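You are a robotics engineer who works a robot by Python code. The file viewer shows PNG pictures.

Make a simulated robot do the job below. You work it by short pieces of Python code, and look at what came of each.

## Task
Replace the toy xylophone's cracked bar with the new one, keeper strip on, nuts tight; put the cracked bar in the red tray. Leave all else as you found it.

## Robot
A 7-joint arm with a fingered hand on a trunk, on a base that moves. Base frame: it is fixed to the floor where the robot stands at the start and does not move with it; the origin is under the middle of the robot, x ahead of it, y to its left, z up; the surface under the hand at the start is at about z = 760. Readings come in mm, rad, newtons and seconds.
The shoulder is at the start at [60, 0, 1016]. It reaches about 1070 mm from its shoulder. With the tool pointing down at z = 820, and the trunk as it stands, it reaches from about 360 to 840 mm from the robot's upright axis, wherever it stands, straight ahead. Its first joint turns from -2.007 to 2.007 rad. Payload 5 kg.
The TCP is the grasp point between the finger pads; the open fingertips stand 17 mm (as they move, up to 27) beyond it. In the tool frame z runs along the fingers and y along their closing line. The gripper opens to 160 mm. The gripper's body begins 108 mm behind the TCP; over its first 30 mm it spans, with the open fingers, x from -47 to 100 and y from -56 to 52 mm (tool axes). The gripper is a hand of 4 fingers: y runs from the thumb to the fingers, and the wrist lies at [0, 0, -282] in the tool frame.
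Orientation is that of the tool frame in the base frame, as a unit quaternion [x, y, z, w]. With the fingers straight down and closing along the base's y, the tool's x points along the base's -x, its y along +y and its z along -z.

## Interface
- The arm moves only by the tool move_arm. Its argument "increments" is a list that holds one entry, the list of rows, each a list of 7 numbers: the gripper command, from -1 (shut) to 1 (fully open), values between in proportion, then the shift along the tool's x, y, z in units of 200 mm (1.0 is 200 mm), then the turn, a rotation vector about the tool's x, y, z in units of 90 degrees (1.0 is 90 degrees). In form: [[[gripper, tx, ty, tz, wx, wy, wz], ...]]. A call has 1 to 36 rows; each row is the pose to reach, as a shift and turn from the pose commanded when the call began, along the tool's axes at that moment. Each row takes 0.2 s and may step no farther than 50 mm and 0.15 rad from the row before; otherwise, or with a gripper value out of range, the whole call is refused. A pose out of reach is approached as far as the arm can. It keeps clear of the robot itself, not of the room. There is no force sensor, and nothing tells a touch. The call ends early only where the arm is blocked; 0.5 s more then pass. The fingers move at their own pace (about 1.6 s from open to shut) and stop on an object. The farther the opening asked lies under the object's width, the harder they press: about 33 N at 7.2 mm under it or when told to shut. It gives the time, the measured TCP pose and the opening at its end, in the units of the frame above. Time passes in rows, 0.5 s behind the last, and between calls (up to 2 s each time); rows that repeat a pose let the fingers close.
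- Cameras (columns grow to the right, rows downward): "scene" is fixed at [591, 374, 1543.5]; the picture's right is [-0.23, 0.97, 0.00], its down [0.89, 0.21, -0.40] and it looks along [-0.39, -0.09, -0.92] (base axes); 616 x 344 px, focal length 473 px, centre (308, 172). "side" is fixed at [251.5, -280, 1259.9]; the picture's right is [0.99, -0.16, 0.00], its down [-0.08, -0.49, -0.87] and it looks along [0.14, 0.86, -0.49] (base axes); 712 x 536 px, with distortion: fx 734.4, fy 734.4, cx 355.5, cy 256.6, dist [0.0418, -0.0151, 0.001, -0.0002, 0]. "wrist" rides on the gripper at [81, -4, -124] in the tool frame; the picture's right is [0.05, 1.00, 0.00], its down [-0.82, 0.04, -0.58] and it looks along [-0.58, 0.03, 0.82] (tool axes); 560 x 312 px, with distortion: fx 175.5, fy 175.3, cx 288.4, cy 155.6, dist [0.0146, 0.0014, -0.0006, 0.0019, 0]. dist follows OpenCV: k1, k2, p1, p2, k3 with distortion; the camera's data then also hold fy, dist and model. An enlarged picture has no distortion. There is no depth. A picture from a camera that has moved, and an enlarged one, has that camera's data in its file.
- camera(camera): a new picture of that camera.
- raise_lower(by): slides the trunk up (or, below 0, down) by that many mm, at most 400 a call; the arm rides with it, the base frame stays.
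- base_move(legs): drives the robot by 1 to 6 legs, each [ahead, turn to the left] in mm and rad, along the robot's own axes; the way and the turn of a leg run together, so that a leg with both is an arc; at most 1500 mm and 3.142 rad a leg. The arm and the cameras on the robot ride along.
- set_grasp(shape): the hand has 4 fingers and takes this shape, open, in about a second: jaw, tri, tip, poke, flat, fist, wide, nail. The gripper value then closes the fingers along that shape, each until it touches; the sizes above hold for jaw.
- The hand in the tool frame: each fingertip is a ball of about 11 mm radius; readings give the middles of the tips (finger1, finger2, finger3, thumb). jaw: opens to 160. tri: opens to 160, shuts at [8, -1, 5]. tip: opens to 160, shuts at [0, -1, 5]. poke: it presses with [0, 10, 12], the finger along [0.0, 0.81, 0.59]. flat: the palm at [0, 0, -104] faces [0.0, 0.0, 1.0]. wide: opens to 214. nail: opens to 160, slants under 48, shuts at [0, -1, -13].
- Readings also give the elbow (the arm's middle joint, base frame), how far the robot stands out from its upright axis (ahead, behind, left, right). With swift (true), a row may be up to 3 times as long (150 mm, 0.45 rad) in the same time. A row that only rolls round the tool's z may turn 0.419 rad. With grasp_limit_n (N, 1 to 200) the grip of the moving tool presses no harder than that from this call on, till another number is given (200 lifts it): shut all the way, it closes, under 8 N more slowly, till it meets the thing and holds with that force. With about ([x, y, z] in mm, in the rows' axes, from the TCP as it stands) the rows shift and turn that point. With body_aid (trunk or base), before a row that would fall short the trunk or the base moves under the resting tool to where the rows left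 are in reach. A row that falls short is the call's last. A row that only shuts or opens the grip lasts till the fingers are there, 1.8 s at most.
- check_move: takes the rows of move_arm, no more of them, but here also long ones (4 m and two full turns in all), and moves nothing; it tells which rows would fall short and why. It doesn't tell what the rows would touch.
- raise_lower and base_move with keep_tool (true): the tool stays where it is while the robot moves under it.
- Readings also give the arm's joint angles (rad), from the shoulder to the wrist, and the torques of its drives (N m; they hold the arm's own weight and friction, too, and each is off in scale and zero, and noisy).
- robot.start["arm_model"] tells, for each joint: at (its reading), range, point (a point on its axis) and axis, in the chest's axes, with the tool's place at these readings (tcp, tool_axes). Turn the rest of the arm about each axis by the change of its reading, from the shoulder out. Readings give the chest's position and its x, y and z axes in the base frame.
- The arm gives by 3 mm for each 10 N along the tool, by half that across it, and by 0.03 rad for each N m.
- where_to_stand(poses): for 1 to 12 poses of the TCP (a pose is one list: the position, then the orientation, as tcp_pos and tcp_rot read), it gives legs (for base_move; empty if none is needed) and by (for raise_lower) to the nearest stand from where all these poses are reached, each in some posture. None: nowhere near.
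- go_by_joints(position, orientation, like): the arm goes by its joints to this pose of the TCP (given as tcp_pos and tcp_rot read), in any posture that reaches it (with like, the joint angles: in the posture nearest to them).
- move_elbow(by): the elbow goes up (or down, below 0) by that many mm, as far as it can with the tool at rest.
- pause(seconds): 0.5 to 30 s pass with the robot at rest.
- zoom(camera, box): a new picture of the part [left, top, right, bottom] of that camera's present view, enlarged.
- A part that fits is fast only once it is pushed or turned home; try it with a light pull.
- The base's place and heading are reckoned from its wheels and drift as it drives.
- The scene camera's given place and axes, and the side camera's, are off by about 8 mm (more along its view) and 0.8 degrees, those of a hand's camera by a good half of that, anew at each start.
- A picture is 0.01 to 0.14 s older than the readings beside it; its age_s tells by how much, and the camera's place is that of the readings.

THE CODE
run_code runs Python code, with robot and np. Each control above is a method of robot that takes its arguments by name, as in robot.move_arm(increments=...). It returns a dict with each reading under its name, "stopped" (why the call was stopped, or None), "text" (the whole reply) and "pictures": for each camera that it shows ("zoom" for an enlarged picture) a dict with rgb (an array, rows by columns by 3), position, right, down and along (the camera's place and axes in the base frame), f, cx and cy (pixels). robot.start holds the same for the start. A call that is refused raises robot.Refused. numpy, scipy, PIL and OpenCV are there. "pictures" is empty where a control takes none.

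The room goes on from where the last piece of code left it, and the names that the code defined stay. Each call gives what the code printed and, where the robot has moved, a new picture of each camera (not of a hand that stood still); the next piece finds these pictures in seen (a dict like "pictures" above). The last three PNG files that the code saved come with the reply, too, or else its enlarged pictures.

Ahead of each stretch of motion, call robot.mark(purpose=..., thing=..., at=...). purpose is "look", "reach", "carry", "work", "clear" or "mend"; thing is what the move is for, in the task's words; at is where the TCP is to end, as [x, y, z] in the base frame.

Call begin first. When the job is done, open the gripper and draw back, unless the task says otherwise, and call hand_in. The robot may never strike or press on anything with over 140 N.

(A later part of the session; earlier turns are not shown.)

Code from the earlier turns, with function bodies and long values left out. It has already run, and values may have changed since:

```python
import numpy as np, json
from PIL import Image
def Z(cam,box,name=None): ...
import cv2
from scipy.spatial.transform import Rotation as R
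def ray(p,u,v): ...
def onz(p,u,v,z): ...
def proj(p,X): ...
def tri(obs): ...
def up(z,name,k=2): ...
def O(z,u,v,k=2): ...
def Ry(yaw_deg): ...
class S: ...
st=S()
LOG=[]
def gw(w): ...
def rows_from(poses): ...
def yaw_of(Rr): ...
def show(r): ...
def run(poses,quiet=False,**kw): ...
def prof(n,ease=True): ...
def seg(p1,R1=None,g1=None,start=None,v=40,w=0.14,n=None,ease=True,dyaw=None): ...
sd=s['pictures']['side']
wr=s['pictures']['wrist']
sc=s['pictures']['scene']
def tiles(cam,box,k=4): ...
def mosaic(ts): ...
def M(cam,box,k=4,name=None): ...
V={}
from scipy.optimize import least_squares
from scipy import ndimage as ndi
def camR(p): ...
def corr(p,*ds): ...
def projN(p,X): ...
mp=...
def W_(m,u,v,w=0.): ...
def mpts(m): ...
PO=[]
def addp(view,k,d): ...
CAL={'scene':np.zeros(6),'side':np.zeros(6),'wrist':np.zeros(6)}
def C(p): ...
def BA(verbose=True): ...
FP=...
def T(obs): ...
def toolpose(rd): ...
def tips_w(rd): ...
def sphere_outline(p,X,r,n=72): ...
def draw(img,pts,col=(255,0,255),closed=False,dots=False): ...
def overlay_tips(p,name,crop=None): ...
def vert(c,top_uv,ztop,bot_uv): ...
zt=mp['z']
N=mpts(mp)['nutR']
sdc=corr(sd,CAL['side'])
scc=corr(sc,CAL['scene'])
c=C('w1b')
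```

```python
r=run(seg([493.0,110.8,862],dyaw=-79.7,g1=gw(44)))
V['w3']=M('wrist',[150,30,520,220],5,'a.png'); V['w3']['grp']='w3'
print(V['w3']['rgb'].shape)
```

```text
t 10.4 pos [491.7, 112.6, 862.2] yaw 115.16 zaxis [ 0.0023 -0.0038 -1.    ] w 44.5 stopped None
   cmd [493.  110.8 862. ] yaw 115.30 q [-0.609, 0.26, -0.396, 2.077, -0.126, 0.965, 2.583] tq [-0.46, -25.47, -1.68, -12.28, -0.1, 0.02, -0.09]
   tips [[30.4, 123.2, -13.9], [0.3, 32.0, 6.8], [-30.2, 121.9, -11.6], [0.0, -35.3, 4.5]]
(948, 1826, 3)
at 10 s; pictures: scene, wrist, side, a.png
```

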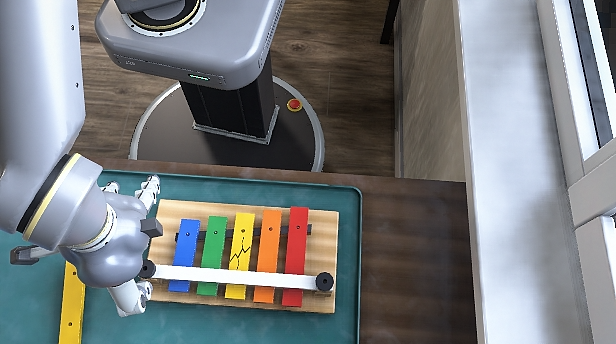

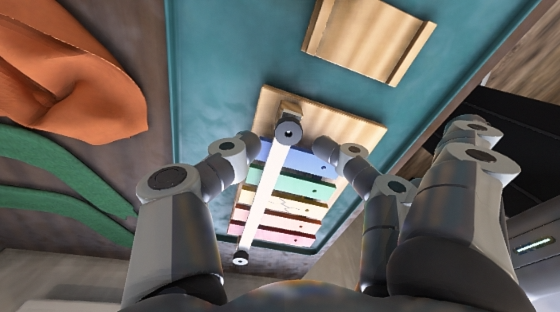

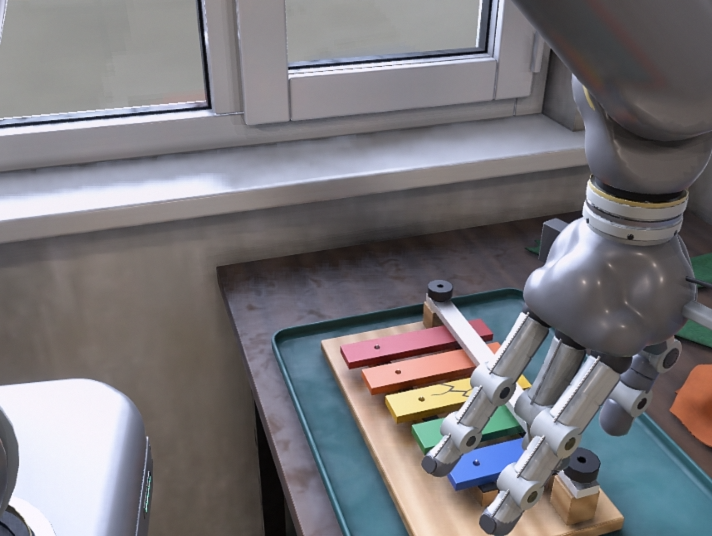

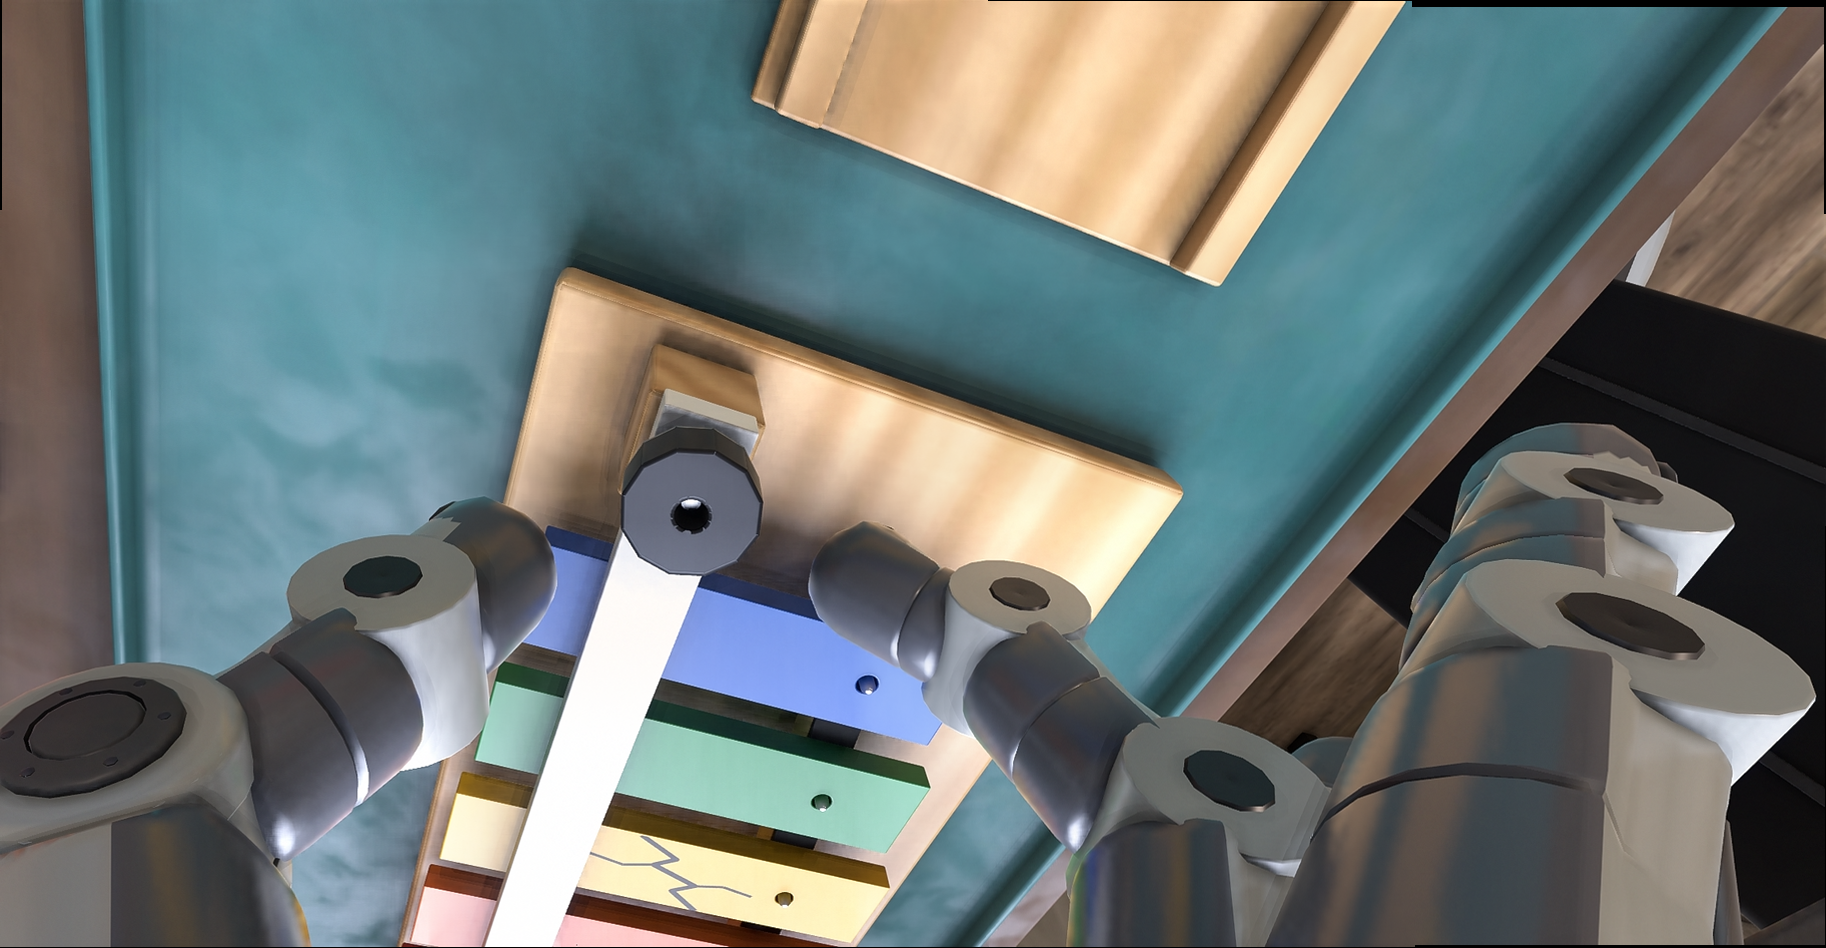

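```python
addp('w3',1,dict(nutR=(691,514),SfR=(661,409),SnR=(758,432),GnR=(930,787),GnL=(890,852),GfR=(493,697),GfL=(475,761),YnR=(889,887),YfR=(456,795),YfL=(440,860),OfR=(425,887),BnL=(933,745)))
BA()
def in_tool(p,X):
    tp,Rm=toolpose(p['read']); return Rm.inv().apply(X-tp)
# nominal camera in tool frame per view
for v in ('w0','w1','w2','w3'):
    tp,Rm=toolpose(V[v]['read']); print(v,Rm.inv().apply(V[v]['position']-tp).round(2),(Rm.inv().as_matrix()@camR(V[v])).T.round(4).tolist())
print('nut in tool',in_tool(V['w3'],mpts(mp)['nutR']))
overlay_tips(V['w3'],'a.png',(350,400,1150,750))
V['sd3']=M('side',[480,340,680,520],4); overlay_tips(V['sd3'],'b.png')
```

```text
{'x': (432.27, 0.44), 'y': (236.65, 0.34), 'z': (806.8, 3.52), 'yaw': (0.181, 0.0), 'w': (29.33, 0.1), 'pitch': (43.93, 0.14), 'L': (137.2, 0.34), 'dL': (10.91, 0.07), 'su': (38.59, 0.34), 'sv': (-0.41, 0.26), 'sz': (12.94, 0.21), 'sw': (19.87, 0.2), 'syaw': (-0.011, 0.0), 'sL': (296.65, 0.78), 'nRu': (36.98, 0.53), 'nRv': (-135.2, 0.39), 'nLu': (40.12, 0.55), 'nLv': (134.24, 0.44), 'nz': (29.18, 0.19), 'hu': (38.0, 50.0)}
scene [ 1.65 -0.93 -0.22] [ 0.44  0.43 -0.87]
side [ 1.03  3.38 -0.55] [-0.06 -0.33 -0.67]
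wrist [-2.03  1.12 -0.53] [0.34 0.74 0.21]
w0 [-0.12  0.1   0.  ] [ 0.03 -0.03 -0.14]
w1 [ 0.14 -0.06 -0.3 ] [ 0.03  0.03 -0.05]
w2 [-0.   -0.01  0.5 ] [0.02 0.12 0.05]
w3 [-0.04 -0.02 -0.14] [-0.06 -0.08  0.17]
{'zs3': 0.32, 'zs1': 0.68, 'zs2': 0.37, 'zc1': 0.29, 'zc2': 0.23, 'zw1': 0.2, 'zc3': 0.48, 'zw2': 0.51, 'w1': 0.56, 'w2': 0.8, 'w3': 3.41}
nutR [492.97 110.31 835.99] nutL [447.58 375.92 835.99]
w0 [  82.2    -3.35 -123.01] [[0.0515, 0.9987, 0.0006], [-0.8166, 0.0425, -0.5757], [-0.575, 0.0292, 0.8177]]
w1 [  81.01   -3.64 -123.31] [[0.0546, 0.9985, 0.0001], [-0.8155, 0.0446, -0.5771], [-0.5762, 0.0314, 0.8167]]
w2 [  81.59   -5.44 -123.99] [[0.0532, 0.9986, 0.0006], [-0.8157, 0.0438, -0.5768], [-0.576, 0.0302, 0.8169]]
w3 [  82.49   -4.21 -122.53] [[0.0518, 0.9987, 0.0002], [-0.8146, 0.0424, -0.5785], [-0.5777, 0.0299, 0.8157]]
nut in tool [ 2.49452429 -0.16835997 26.22307949]
at 10 s; pictures: a.png, b.png
```

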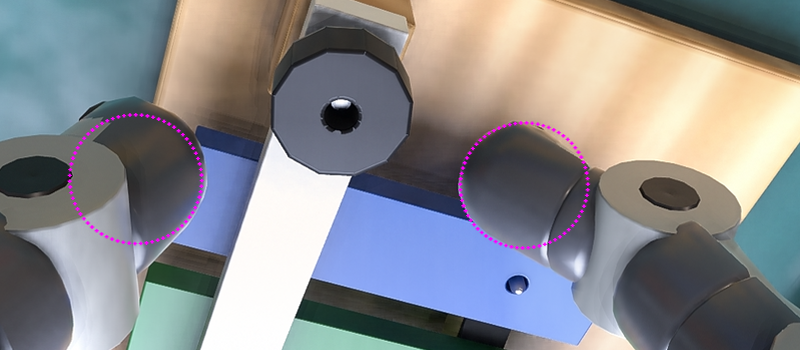

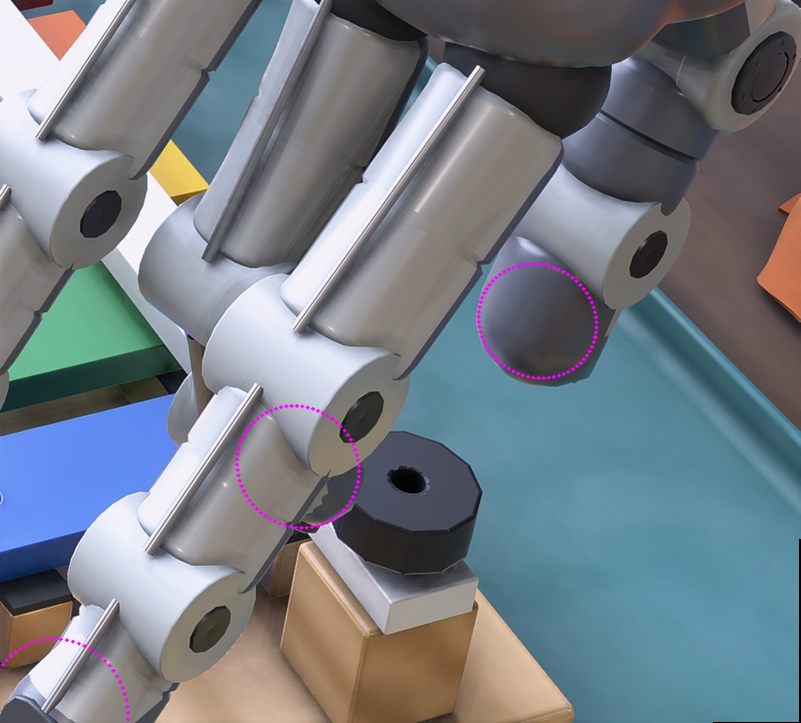

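```python
PO[:]=[o for o in PO if not(o[0]=='w3' and o[1]=='BnL')]
BA(False)
MS=[]
def addmount(rd,p):
    tp,Rm=toolpose(rd); MS.append((Rm.inv().apply(np.array(p['position'])-tp),(Rm.inv()*R.from_matrix(camR(p))).as_quat()))
for v in ('w0','w1','w2','w3'): addmount(V[v]['read'],V[v])
def mount():
    t=np.clip(np.mean([m[0] for m in MS],0),[80.5,-4.5,-124.5],[81.5,-3.5,-123.5]); return t,R.from_quat([m[1] for m in MS]).mean()
def cam_tool(p):
    # tool pose implied by a wrist picture's (uncorrected-mount) pose
    t,Rc=mount(); Rt=R.from_matrix(camR(p))*Rc.inv(); return np.array(p['position'])-Rt.apply(t),Rt
_run=run
def run(poses,quiet=False,**kw):
    r=_run(poses,quiet,**kw)
    w=r['pictures'].get('wrist')
    if w is not None:
        addmount(r,w); tp,Rt=cam_tool(w); LOG[-1]['camtool']=tp; LOG[-1]['camyaw']=yaw_of(Rt); LOG[-1]['cmd']=st.p.copy(); LOG[-1]['cmdyaw']=yaw_of(st.R)
        if not quiet: print('   by cam',tp.round(2),'yaw %.2f'%yaw_of(Rt),'z',Rt.apply([0,0,1]).round(4))
    return r
r=run(seg([493.4,110.0,838.5],v=10))
V['w4']=M('wrist',[200,60,400,240],6,'a.png'); V['w4']['grp']='w4'
V['sd4']=M('side',[500,400,680,536],4); overlay_tips(V['sd4'],'b.png')
for v in ('w4',):
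    c=C(v); tp,Rt=cam_tool(V[v]); print(projN(c,mpts(mp)['nutR']), Rt.inv().apply(mpts(mp)['nutR']-tp))
```

```text
t 11.4 pos [493.5, 110.8, 838.4] yaw 115.16 zaxis [ 0.0012 -0.0055 -1.    ] w 44.9 stopped None
   cmd [493.4 110.  838.5] yaw 115.30 q [-0.63, 0.307, -0.426, 2.094, -0.061, 0.901, 2.559] tq [-0.61, -26.94, -2.52, -11.97, -0.01, -0.02, -0.03]
   tips [[29.9, 124.9, -15.3], [-0.2, 33.3, 6.4], [-30.2, 121.9, -11.6], [0.0, -35.3, 4.5]]
[[525.14580496 532.18533794]] [-0.6541576  -0.71080992  2.34069113]
at 11 s; pictures: scene, wrist, side, a.png, b.png
```

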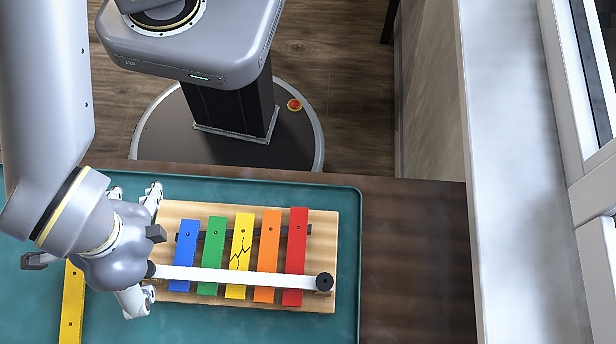

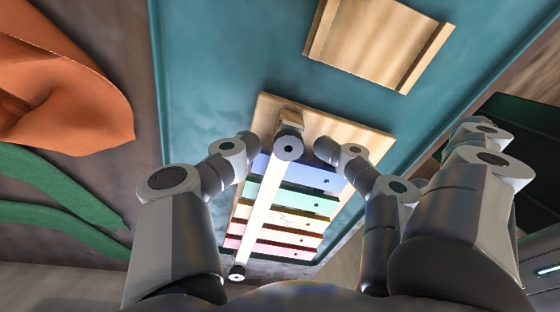

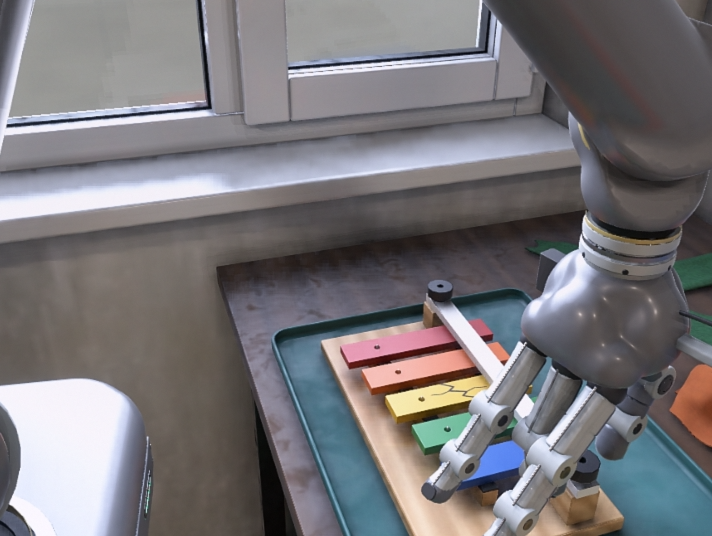

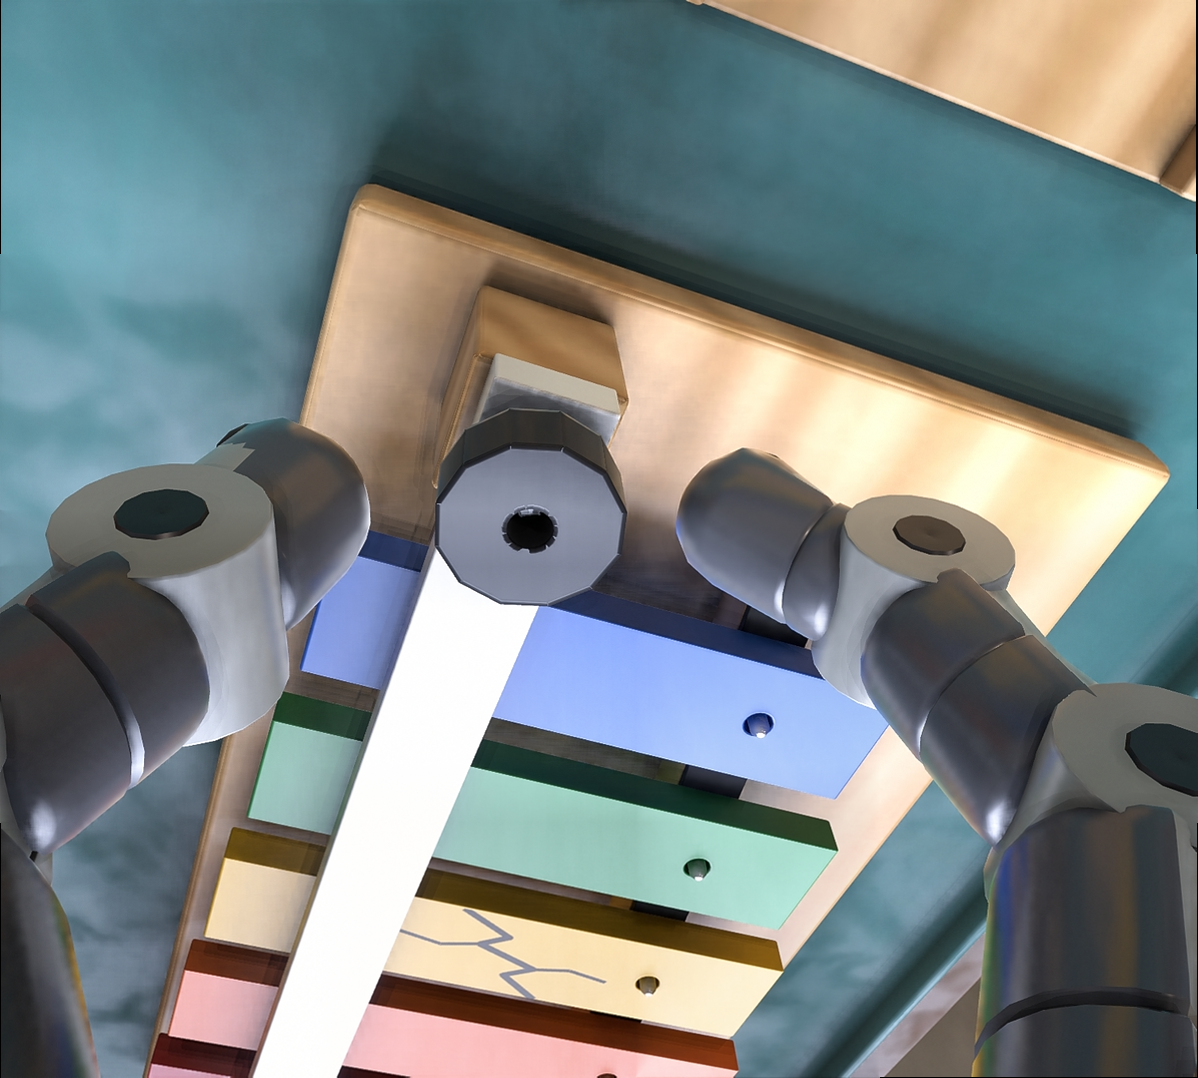

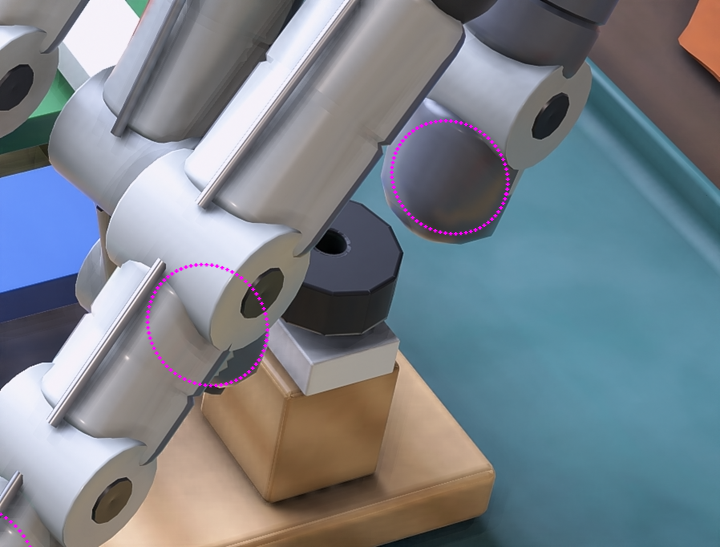

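```python
def toolcam(p):
    # the wrist picture's camera expressed in the tool frame (calibrated)
    t,Rc=mount(); m=Rc.as_matrix(); q=dict(p); q.update(position=t,right=m[:,0],down=m[:,1],along=m[:,2]); return corr(q,CAL['wrist'])
def edge_meas(img,a,b,rng,n=6,lo=0.15,hi=0.85,minmag=6,near=0.0):
    d=b-a; L=np.linalg.norm(d)
    if L<3: return np.zeros((0,2))
    d/=L; nrm=np.array([-d[1],d[0]]); out=[]; offs=np.arange(-rng,rng+.01,0.25)
    for t in np.linspace(lo,hi,n):
        c=a+d*L*t; hw=max(1,min(4,L*(hi-lo)/n/2))
        G=c[None,None,:]+offs[:,None,None]*nrm+np.linspace(-hw,hw,5)[None,:,None]*d-0.5
        if G.min()<2 or G[...,0].max()>img.shape[1]-3 or G[...,1].max()>img.shape[0]-3: continue
        pr=np.stack([ndi.map_coordinates(img[...,k],[G[...,1],G[...,0]],order=1).mean(1) for k in range(3)],1)
        g=np.linalg.norm(ndi.gaussian_filter1d(pr,3,axis=0,order=1),axis=1)*4
        gs=g*np.exp(-near*(offs/rng)**2)
        i=np.argmax(gs)
        if g[i]<minmag or i in(0,len(offs)-1): continue
        out.append(c+offs[i]*nrm)
    return np.array(out).reshape(-1,2)
def fit_edges(cams,segfun,x0,rngs=(8,4,2.5),prior=None,n=6,name=None,minmag=4,lo=0.15,hi=0.85,near=0.7):
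    x=np.array(x0,float); x0=x.copy(); imgs=[np.sqrt(c['rgb'].astype(np.float32))*16 for c in cams]
    for rg in rngs:
        obs=[]
        for ci,c in enumerate(cams):
            sg=np.array(segfun(x,ci)); uv=projN(c,sg.reshape(-1,3)).reshape(-1,2,2)
            for si,(a,b) in enumerate(uv):
                for q in edge_meas(imgs[ci],a,b,rg,n,lo,hi,minmag,near): obs.append((ci,si,q[0],q[1]))
        obs=np.array(obs)
        def f(x):
            res=[]
            for ci,c in enumerate(cams):
                o=obs[obs[:,0]==ci]
                if not len(o): continue
                uv=projN(c,np.array(segfun(x,ci)).reshape(-1,3)).reshape(-1,2,2)[o[:,1].astype(int)]
                d=uv[:,1]-uv[:,0]; d/=np.linalg.norm(d,axis=1)[:,None]; e=o[:,2:]-uv[:,0]
                res.append(e[:,1]*d[:,0]-e[:,0]*d[:,1])
            if prior is not None: res.append((x-x0)/np.array(prior))
            return np.concatenate(res)
        sol=least_squares(f,x,loss='cauchy',f_scale=0.8,x_scale='jac'); x=sol.x
    r=f(x)[:len(obs)]
    if name:
        ims=[]
        for ci,c in enumerate(cams):
            uv=projN(c,np.array(segfun(x,ci)).reshape(-1,3)); img=c['rgb'].copy()
            for a in uv.reshape(-1,2,2): draw(img,a)
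            l,t=np.maximum(uv.min(0)-60,0).astype(int); r_,b=(uv.max(0)+60).astype(int); ims.append(img[t:b,l:r_])
        H=max(i.shape[0] for i in ims); Image.fromarray(np.hstack([np.pad(i,((0,H-i.shape[0]),(0,0),(0,0))) for i in ims])).save(name)
    return x,(len(obs),round(float(np.median(np.abs(r))),2),round(float(np.mean(np.abs(r)<1)),2))
NR=13.95
def nutsegs(x,ci=0):
    a=x[3]+np.arange(13)*np.pi/6; Pn=np.c_[NR*np.cos(a),NR*np.sin(a),0*a]
    if len(x)>4: Pn=R.from_rotvec([x[4],x[5],0]).apply(Pn)
    Pn=Pn+x[:3]; return np.stack([Pn[:-1],Pn[1:]],1)
tc=toolcam(V['w4']); X=onz(tc,530,528,2.3); print(X)
x,q=fit_edges([tc],nutsegs,[*X,np.radians(15)],n=3,name='a.png'); print(x[:3],np.degrees(x[3]),q)
robot.mark(purpose='work',thing='right nut',at=[493,110,838])
run([(gw(18),st.p,st.R)])
r=run(seg(st.p,dyaw=40,w=0.1))
```

```text
[ 0.11539206 -0.05886959  2.3       ]
[-2.57225067 -0.02706842  5.59316313] 15.785712996765948 (36, 0.39, 0.75)
t 13.2 pos [493.5, 111.0, 838.5] yaw 115.16 zaxis [ 0.0012 -0.0055 -1.    ] w 24.7 stopped None
   cmd [493.4 110.  838.5] yaw 115.30 q [-0.63, 0.307, -0.426, 2.094, -0.061, 0.902, 2.559] tq [-0.25, -27.96, -2.66, -14.3, 0.03, -0.01, -0.05]
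   tips [[29.4, 96.2, 3.9], [-0.4, 20.3, 5.0], [-30.1, 102.3, 2.8], [-0.3, -22.4, 2.5]]
t 15.8 pos [492.1, 110.5, 838.3] yaw 154.59 zaxis [ 0.002  -0.0004 -1.    ] w 24.8 stopped None
   cmd [493.4 110.  838.5] yaw 155.30 q [-0.517, 0.295, -0.298, 2.094, -0.113, 0.894, 1.922] tq [-1.51, -28.73, -0.57, -12.96, -0.11, 0.27, -0.23]
   tips [[29.4, 93.8, 4.6], [-0.4, 20.3, 5.0], [-30.2, 95.0, 4.6], [-0.9, -23.1, 3.1]]
at 16 s; pictures: scene, wrist, side, a.png
```

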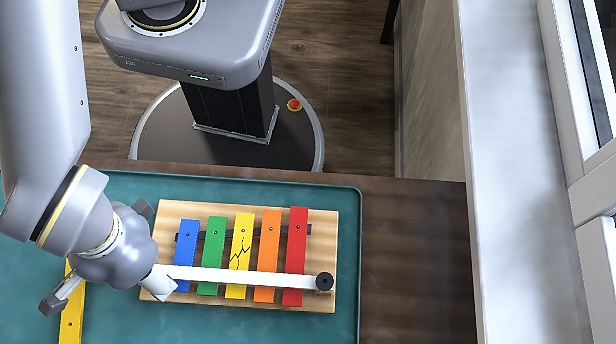

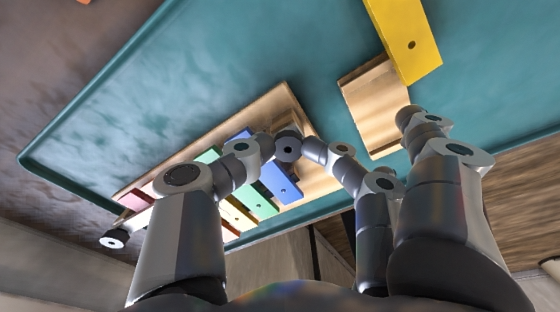

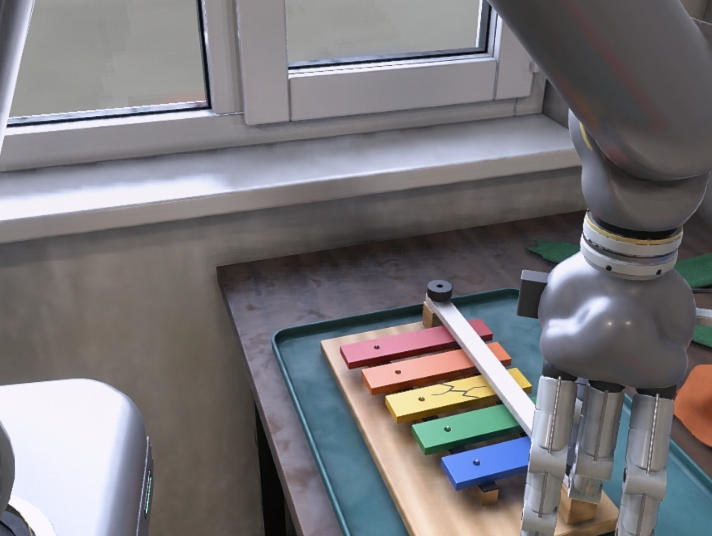

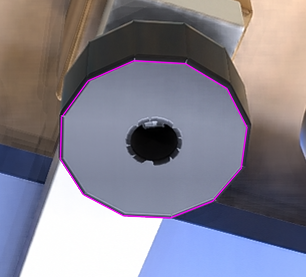

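```python
print(st.last['pictures'].keys())
w=M('wrist',[235,110,345,185],6,'a.png'); 
def barsegs(m,which='BGYOR'):
    P=mpts(m); sg=[]
    for n in which:
        for a,b in (('nR','nL'),('nL','fL'),('fL','fR'),('fR','nR')): sg.append([P[n+a],P[n+b]])
    return sg
def xylo_fit(cams,which='BGYOR',name=None,rngs=(10,5,2.5)):
    def sf(x,ci):
        m=dict(mp); m.update(x=x[0],y=x[1],yaw=x[2]); return barsegs(m,which)
    x,q=fit_edges(cams,sf,[mp['x'],mp['y'],mp['yaw']],rngs=rngs,n=8,name=name)
    return np.array([x[0]-mp['x'],x[1]-mp['y'],np.degrees(x[2]-mp['yaw'])]).round(2),q
print('start',xylo_fit([C('sd0')]),xylo_fit([C('sc0')]))
def xylo_now(which='BGYOR',name=None,rngs=(10,5,2.5)):
    a=M('side',[335,310,585,500],4); b=M('scene',[160,200,320,312],5)
    print('toy shift: side',xylo_fit([C(a)],which,name,rngs),'scene',xylo_fit([C(b)],which,None,rngs))
    return a,b
_=xylo_now(name='b.png')
```

```text
dict_keys([])
start (array([-0.11,  0.08,  0.09]), (146, 0.26, 0.98)) (array([ 0.17, -0.14, -0.01]), (150, 0.29, 0.89))
toy shift: side (array([-0.18,  0.28,  0.27]), (131, 0.42, 0.94)) scene (array([ 0.02, -0.17,  0.15]), (149, 0.46, 0.89))
at 16 s; pictures: a.png, b.png
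```

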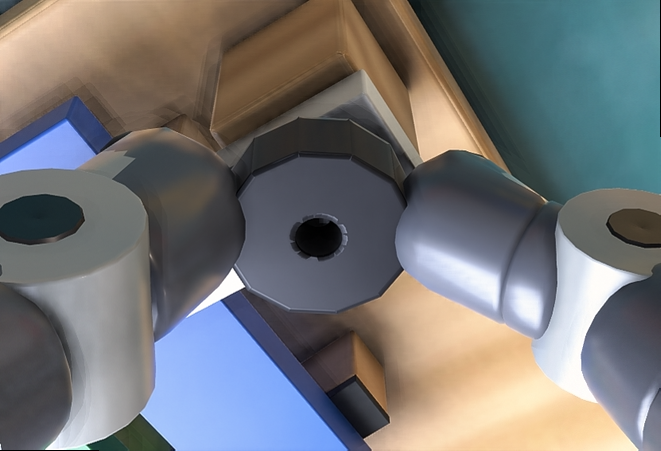

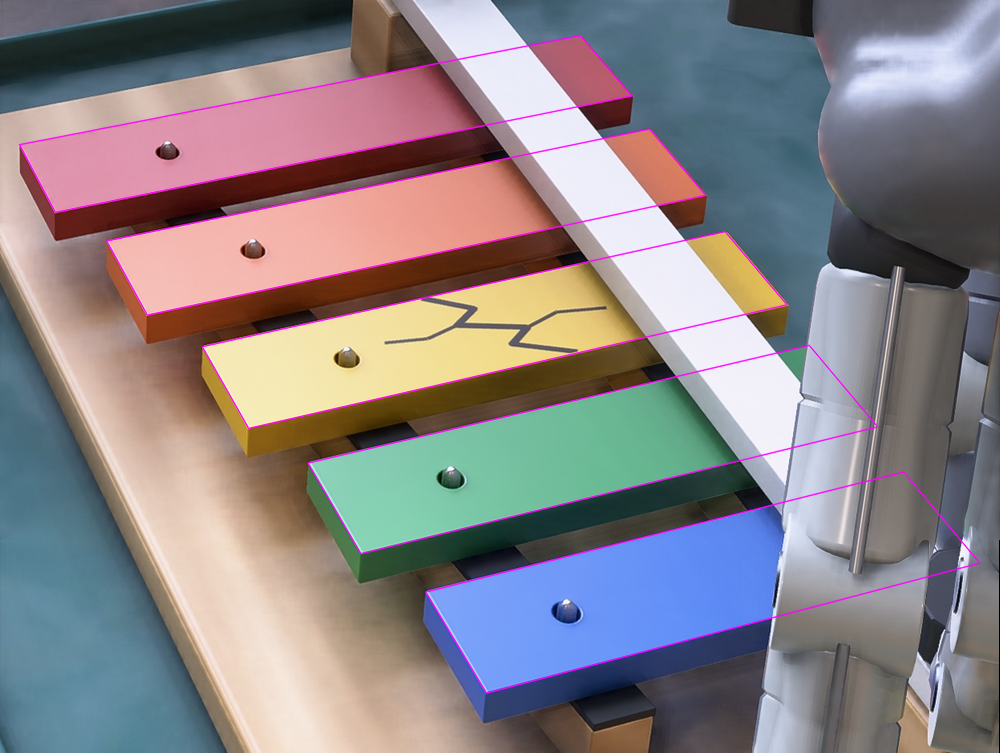

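```python
def run(poses,quiet=False,**kw):
    r=_run(poses,quiet,**kw)
    w=robot.camera(camera='wrist')['pictures']['wrist']
    addmount(r,w); tp,Rt=cam_tool(w); LOG[-1].update(camtool=tp,camyaw=yaw_of(Rt),cmd=st.p.copy(),cmdyaw=yaw_of(st.R)); st.ct=(tp,Rt)
    if not quiet: print('   by cam',tp.round(2),'yaw %.2f'%yaw_of(Rt),'z',Rt.apply([0,0,1]).round(4))
    return r
def nut_in_hand(w=None,z=2.3,name=None,xy=(0,0)):
    if w is None: w=M('wrist',[240,115,335,180],6)
    tc=toolcam(w); best=None
    for a0 in (0,10,20):
        x,q=fit_edges([tc],nutsegs,[xy[0],xy[1],z,np.radians(a0)],n=3,rngs=(10,5,3,2),lo=0.25,hi=0.75)
        if best is None or q[2]*q[0]>best[1][2]*best[1][0]: best=(x,q)
    x,q=fit_edges([tc],nutsegs,best[0],n=3,rngs=(2,),name=name,lo=0.25,hi=0.75)
    o=tc['position']; Xz=o+(x[:3]-o)*(z-o[2])/(x[2]-o[2])
    print('nut in hand',x[:3].round(2),'at z',Xz.round(2),'ang %.1f'%(np.degrees(x[3])%30),q)
    return x
nut_in_hand(V['w4']); x=nut_in_hand(w,name='a.png')
print(cam_tool(w)[0],yaw_of(cam_tool(w)[1]),cam_tool(V['w4'])[0],yaw_of(cam_tool(V['w4'])[1]))
```

```text
nut in hand [-2.85  0.05  6.06] at z [-0.45 -0.13  2.3 ] ang 15.5 (36, 0.55, 0.97)
nut in hand [-2.44  0.19  4.  ] at z [-1.34  0.11  2.3 ] ang 16.1 (29, 0.33, 0.86)
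[494.03328431 109.31894725 838.03363275] 154.600760493782 [492.63431191 109.48437932 838.17373629] 115.29638303958588
at 16 s; pictures: a.png
```

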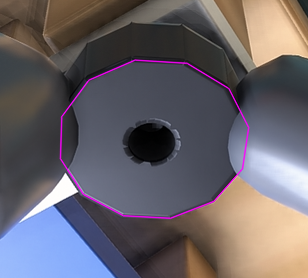

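```python
P=seg([493.1,110.1,839.3],dyaw=260,w=0.3)
try:
    r=run(P)
except robot.Refused as e:
    print('refused',e)
```

```text
t 19.9 pos [492.8, 109.1, 840.1] yaw 55.54 zaxis [-0.0018 -0.0009 -1.    ] w 22.5 stopped None
   cmd [493.1 110.1 839.3] yaw 55.30 q [0.188, 0.312, 0.489, 2.094, -0.445, 0.909, -2.354] tq [-1.88, -26.41, 4.08, -12.14, 0.72, 0.56, -0.05]
   tips [[29.4, 93.8, 4.6], [0.3, 19.4, 5.3], [-30.0, 93.6, 4.6], [-0.3, -21.6, 3.2]]
   by cam [492.63 108.71 840.05] yaw 55.53 z [ 0.0002  0.0006 -1.    ]
at 20 s; pictures: scene, wrist, side
```

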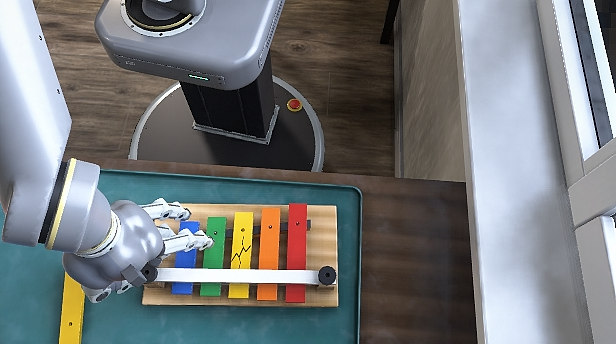

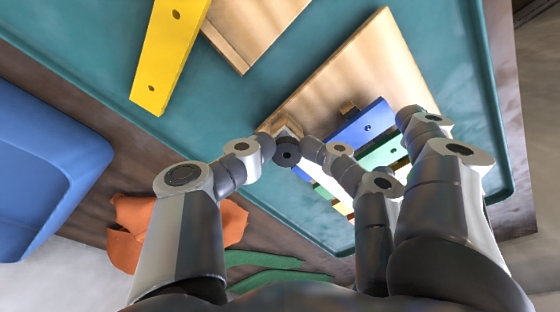

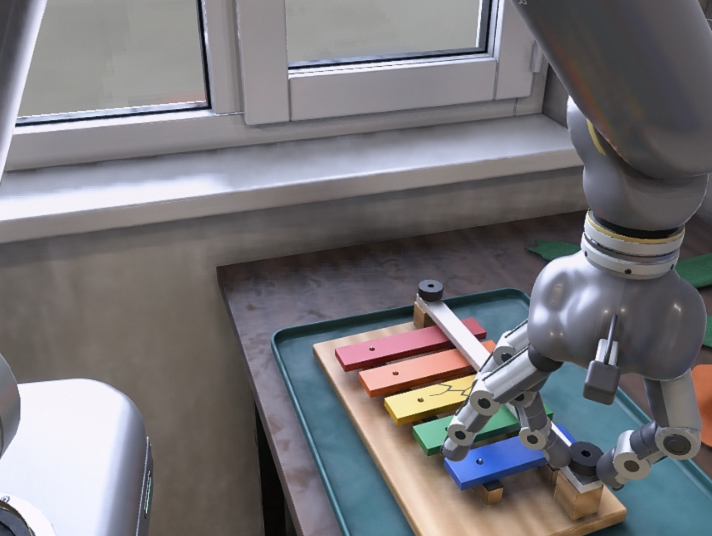

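```python
w=M('wrist',[235,110,345,185],6,'a.png')
sdv=M('side',[530,410,660,536],6,'b.png')
def xylo_fit(cams,which='BGYOR',name=None,rngs=(10,5,2.5),x0=None):
    def sf(x,ci):
        m=dict(mp); m.update(x=x[0],y=x[1],yaw=x[2]); return barsegs(m,which)
    x,q=fit_edges(cams,sf,x0 if x0 is not None else [mp['x'],mp['y'],mp['yaw']],rngs=rngs,n=8,name=name)
    return x,q
X0=np.array([mp['x'],mp['y'],mp['yaw']])
def xylo_now(which='BGYOR',name=None,rngs=(20,10,5,2.5),x0=None,update=True,use=(0,1)):
    a=M('side',[325,305,590,505],4); b=M('scene',[160,195,320,312],5)
    cs=[C(a),C(b)]
    x,q=xylo_fit([cs[i] for i in use],which,name,rngs,x0)
    print('toy',x[:2].round(2),'yaw %.2f'%np.degrees(x[2]),'vs start',(x-X0)[:2].round(2),'%.2f'%np.degrees(x[2]-X0[2]),q)
    if update: mp.update(x=x[0],y=x[1],yaw=x[2])
    P=mpts(mp); print('  studs',P['nutR'].round(2),P['nutL'].round(2))
    return a,b
a=onz(scc,297,227,806.8); 
_=xylo_now(name='c.png',x0=X0+[-5,0,np.radians(3.5)])
```

```text
toy [430.69 238.02] yaw 13.46 vs start [-1.56  1.27] 3.08 (274, 0.49, 0.82)
  studs [498.13 115.09 835.83] [438.47 377.95 835.83]
at 21 s; pictures: a.png, b.png, c.png
```

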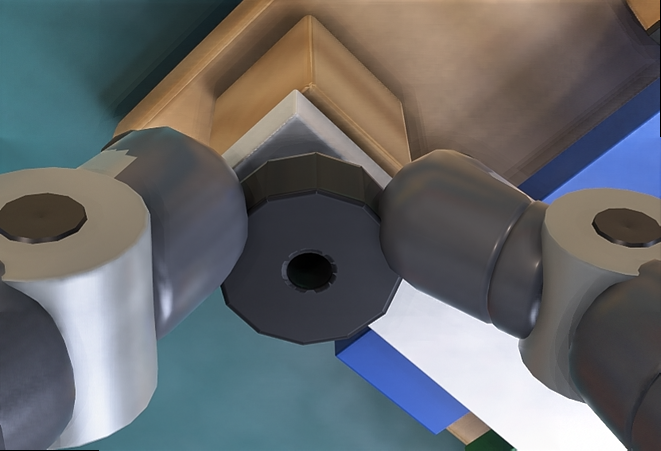

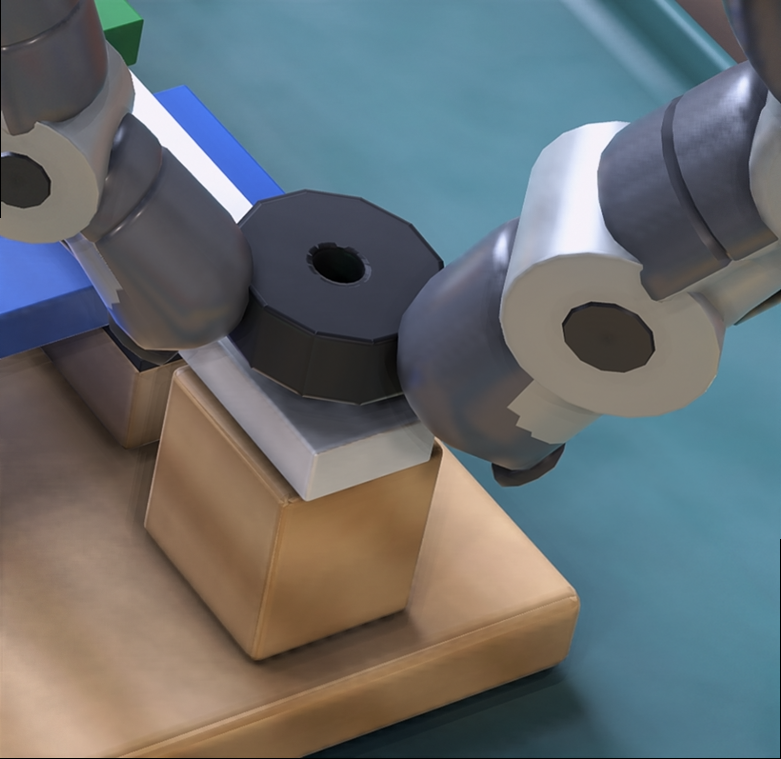

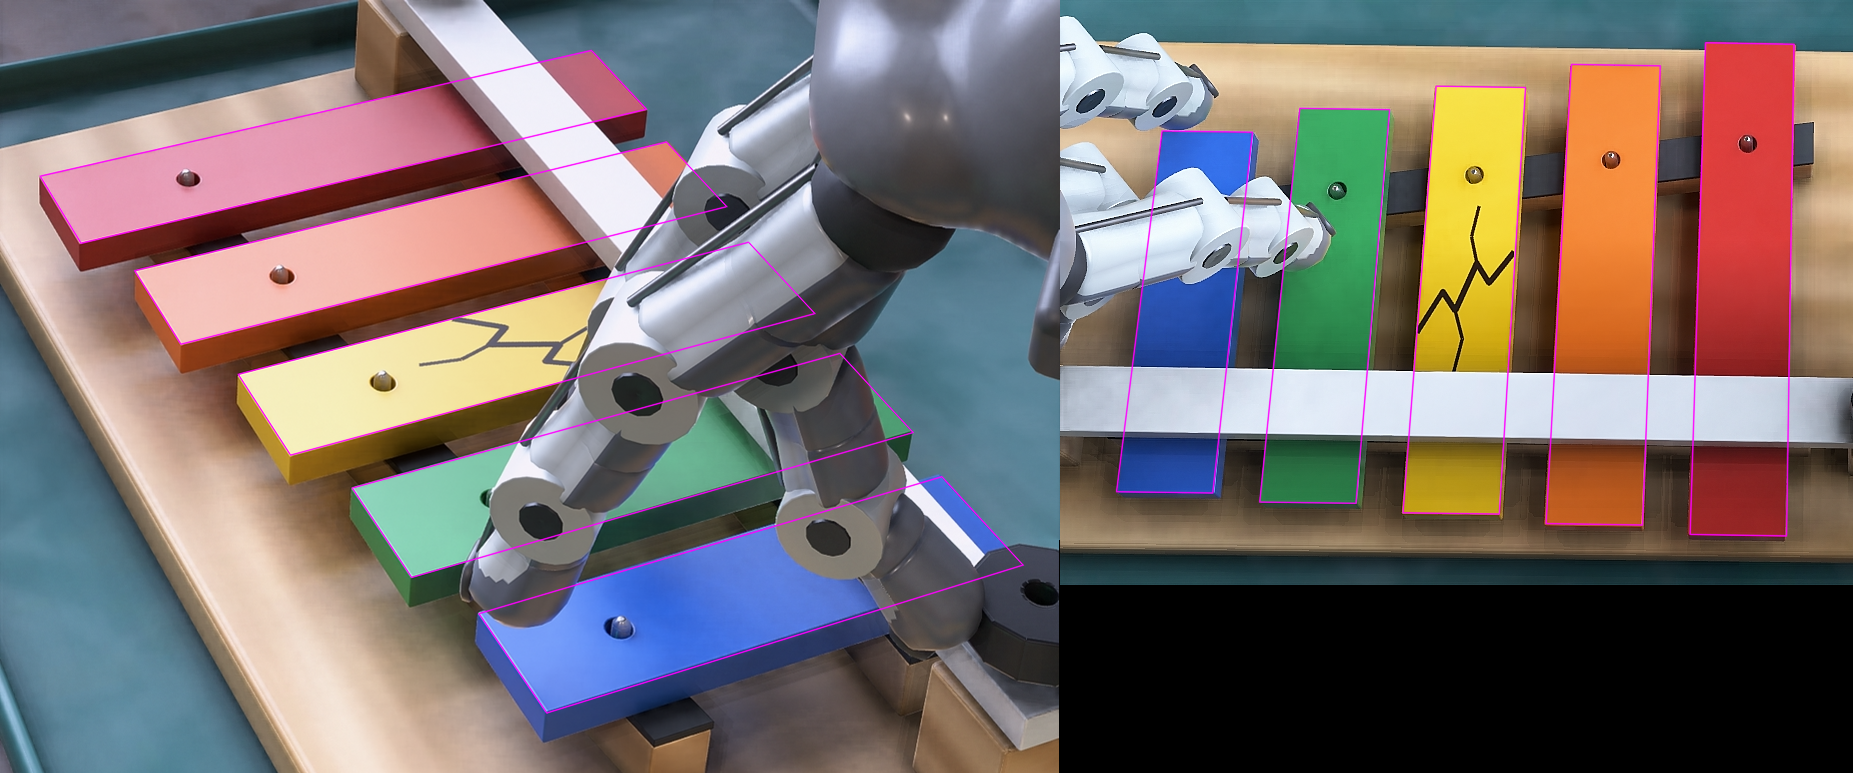

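```python
c=C(sdv); tp,Rt=st.ct; tp=(tp+np.array(st.last['tcp_pos']))/2
def on_plane(c,u,v,P0,n):
    o,d=ray(c,u,v); return o+d*((P0-o)@n)/(d@n)
ex=Rt.apply([1,0,0])
for nm,uv in dict(nail_near=(497,478),nail_low=(520,486),nail_far=(562,452),ball_low=(480,462),f_nail=(160,362),f_ball=(170,349)).items():
    print(nm,[ (xo,Rt.inv().apply(on_plane(c,*uv,tp+ex*xo,ex)-tp).round(1).tolist()) for xo in (0,3,6)])
N=mpts(mp)['nutR']
o,d=ray(c,338,264); t=((N-o)[:2]@d[:2])/(d[:2]@d[:2]); print('nut top by side',o+t*d)
tc=toolcam(w); cw=C(w)
print('tri',tri([(c,338,264),(cw,310,271)]))
print('strip corner', tri([(c,316,458),(cw,222,156)]), mpts(mp)['SnR'], tri([(c,433,428),(cw,297,118)]),mpts(mp)['SfR'])
sd5=M('side',[420,340,680,520],4); overlay_tips(sd5,'a.png')
```

```text
nail_near [(0, [-0.0, -25.8, 22.3]), (3, [3.0, -25.8, 19.4]), (6, [6.0, -25.7, 16.6])]
nail_low [(0, [-0.0, -28.7, 22.4]), (3, [3.0, -28.6, 19.5]), (6, [6.0, -28.6, 16.6])]
nail_far [(0, [-0.0, -32.5, 14.5]), (3, [3.0, -32.4, 11.7]), (6, [6.0, -32.4, 8.8])]
ball_low [(0, [0.0, -23.3, 20.6]), (3, [3.0, -23.3, 17.7]), (6, [6.0, -23.3, 14.9])]
f_nail [(0, [-0.0, 17.8, 21.5]), (3, [3.0, 17.6, 18.6]), (6, [6.0, 17.3, 15.8])]
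f_ball [(0, [-0.0, 16.9, 18.7]), (3, [3.0, 16.6, 15.9]), (6, [6.0, 16.4, 13.0])]
nut top by side [498.10796995 115.1027298  837.20493544]
tri (array([497.1, 113.2, 839.1]), [0.1, 0.1])
strip corner (array([500.7, 103.4, 813.3]), [6.1, 6.1]) [491.51368612  99.54467171 819.61941452] (array([490.4,  86.7, 841.3]), [6.5, 6.5]) [510.86432822 104.17775603 819.61941452]
at 21 s; pictures: a.png
```

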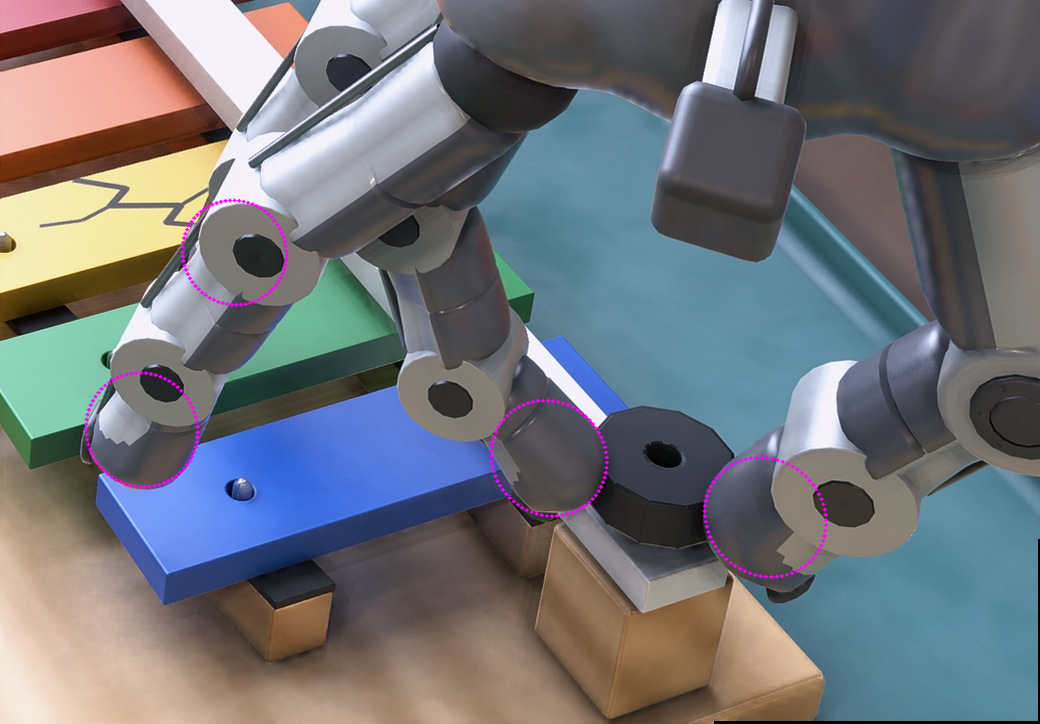

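```python
x=nut_in_hand(w,z=2.9,xy=(-8,-1))
tp,Rt=st.ct; print(tp+Rt.apply(onz(toolcam(w),310,271,2.9)))
robot.mark(purpose='reach',thing='right nut',at=[498,115,840])
N=mpts(mp)['nutR']
P=[(gw(42),st.p,st.R)]
P+=seg([497.8,114.6,841.5],dyaw=-150,start=P[-1],w=0.4,ease=False)
P+=seg([497.8,114.6,840.0],dyaw=-164.8,start=P[-1],w=0.4,ease=False)
try: r=run(P)
except robot.Refused as e: print(e)
x=nut_in_hand(z=2.8,name='a.png')
```

```text
nut in hand [-9.56 -1.1   5.02] at z [-8.09 -1.18  2.9 ] ang 1.4 (27, 0.28, 0.96)
[497.90788317 114.38291759 837.15323089]
t 25.8 pos [497.4, 114.8, 838.7] yaw 100.71 zaxis [-0.0031  0.0026 -1.    ] w 42.2 stopped None
   cmd [497.8 114.6 840. ] yaw 100.50 q [-0.677, 0.325, -0.476, 2.075, -0.033, 0.922, 2.786] tq [-0.55, -27.0, -2.79, -12.52, -0.06, 0.23, -0.04]
   tips [[29.7, 123.7, -14.0], [-0.6, 30.7, 5.8], [-30.1, 124.7, -14.7], [-0.1, -33.6, 4.0]]
   by cam [497.33 113.8  838.93] yaw 100.45 z [-0.0055  0.0016 -1.    ]
nut in hand [-2.96 -1.15  6.66] at z [-0.5 -1.3  2.8] ang 16.6 (36, 0.37, 0.97)
at 26 s; pictures: scene, wrist, side, a.png
```

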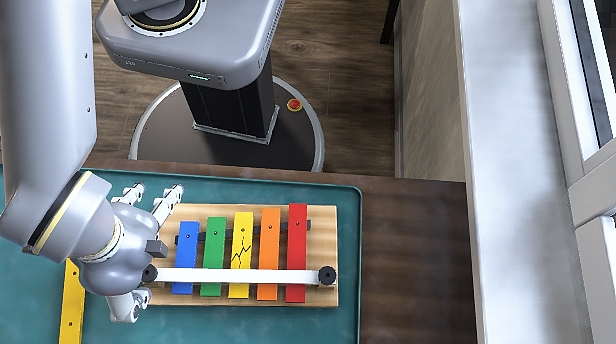

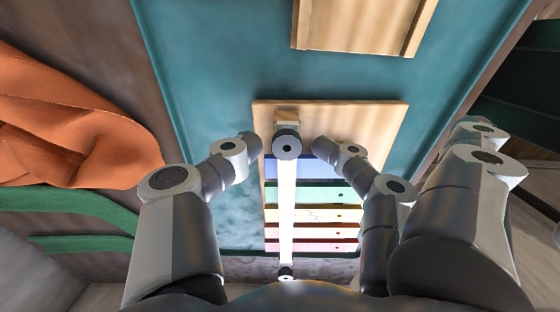

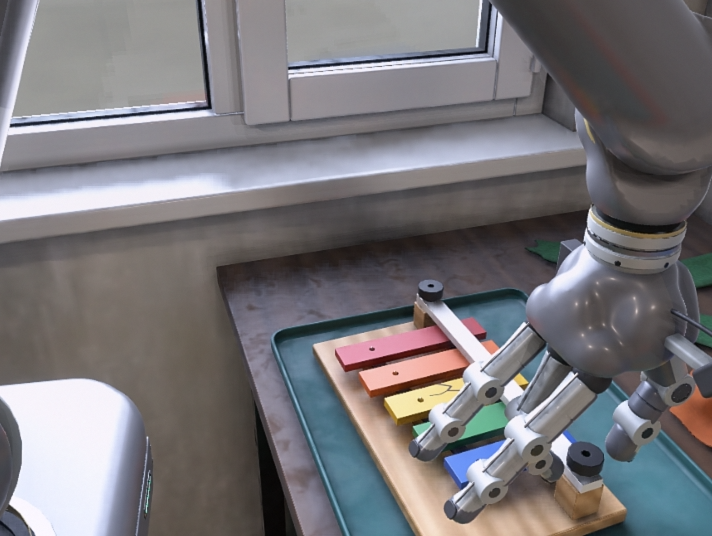

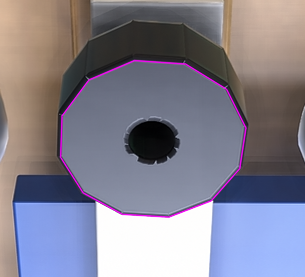

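```python
robot.mark(purpose='work',thing='right nut',at=[498,115,841])
P=[(gw(42),np.array([498.5,114.6,840.6]),st.R),(gw(18),np.array([498.5,114.6,840.6]),st.R)]
r=run(P+[P[-1]]*2+seg([498.4,114.6,841.0],dyaw=120,w=0.22,start=P[-1]),grasp_limit_n=15)
x=nut_in_hand(z=3.0,name='a.png')
_=xylo_now(rngs=(10,5,2.5))
```

```text
t 29.9 pos [499.3, 115.3, 840.4] yaw -139.51 zaxis [ 0.0026 -0.0012 -1.    ] w 24.4 stopped None
   cmd [498.4 114.6 841. ] yaw -139.50 q [-0.34, 0.291, -0.094, 2.075, -0.202, 0.902, 0.853] tq [0.64, -28.32, -1.41, -13.27, -0.36, -0.52, -0.08]
   tips [[30.3, 97.0, 4.4], [-0.5, 21.3, 4.9], [-30.3, 94.1, 4.1], [-0.4, -23.2, 4.2]]
   by cam [499.64 114.61 839.71] yaw -139.59 z [ 0.0027 -0.0012 -1.    ]
nut in hand [-1.59 -0.77  5.75] at z [ 0.14 -0.88  3.  ] ang 16.9 (28, 0.26, 0.96)
toy [430.96 238.07] yaw 13.53 vs start [-1.29  1.32] 3.15 (276, 0.51, 0.77)
  studs [498.54 115.21 835.83] [438.58 378.   835.83]
at 30 s; pictures: scene, wrist, side, a.png
```

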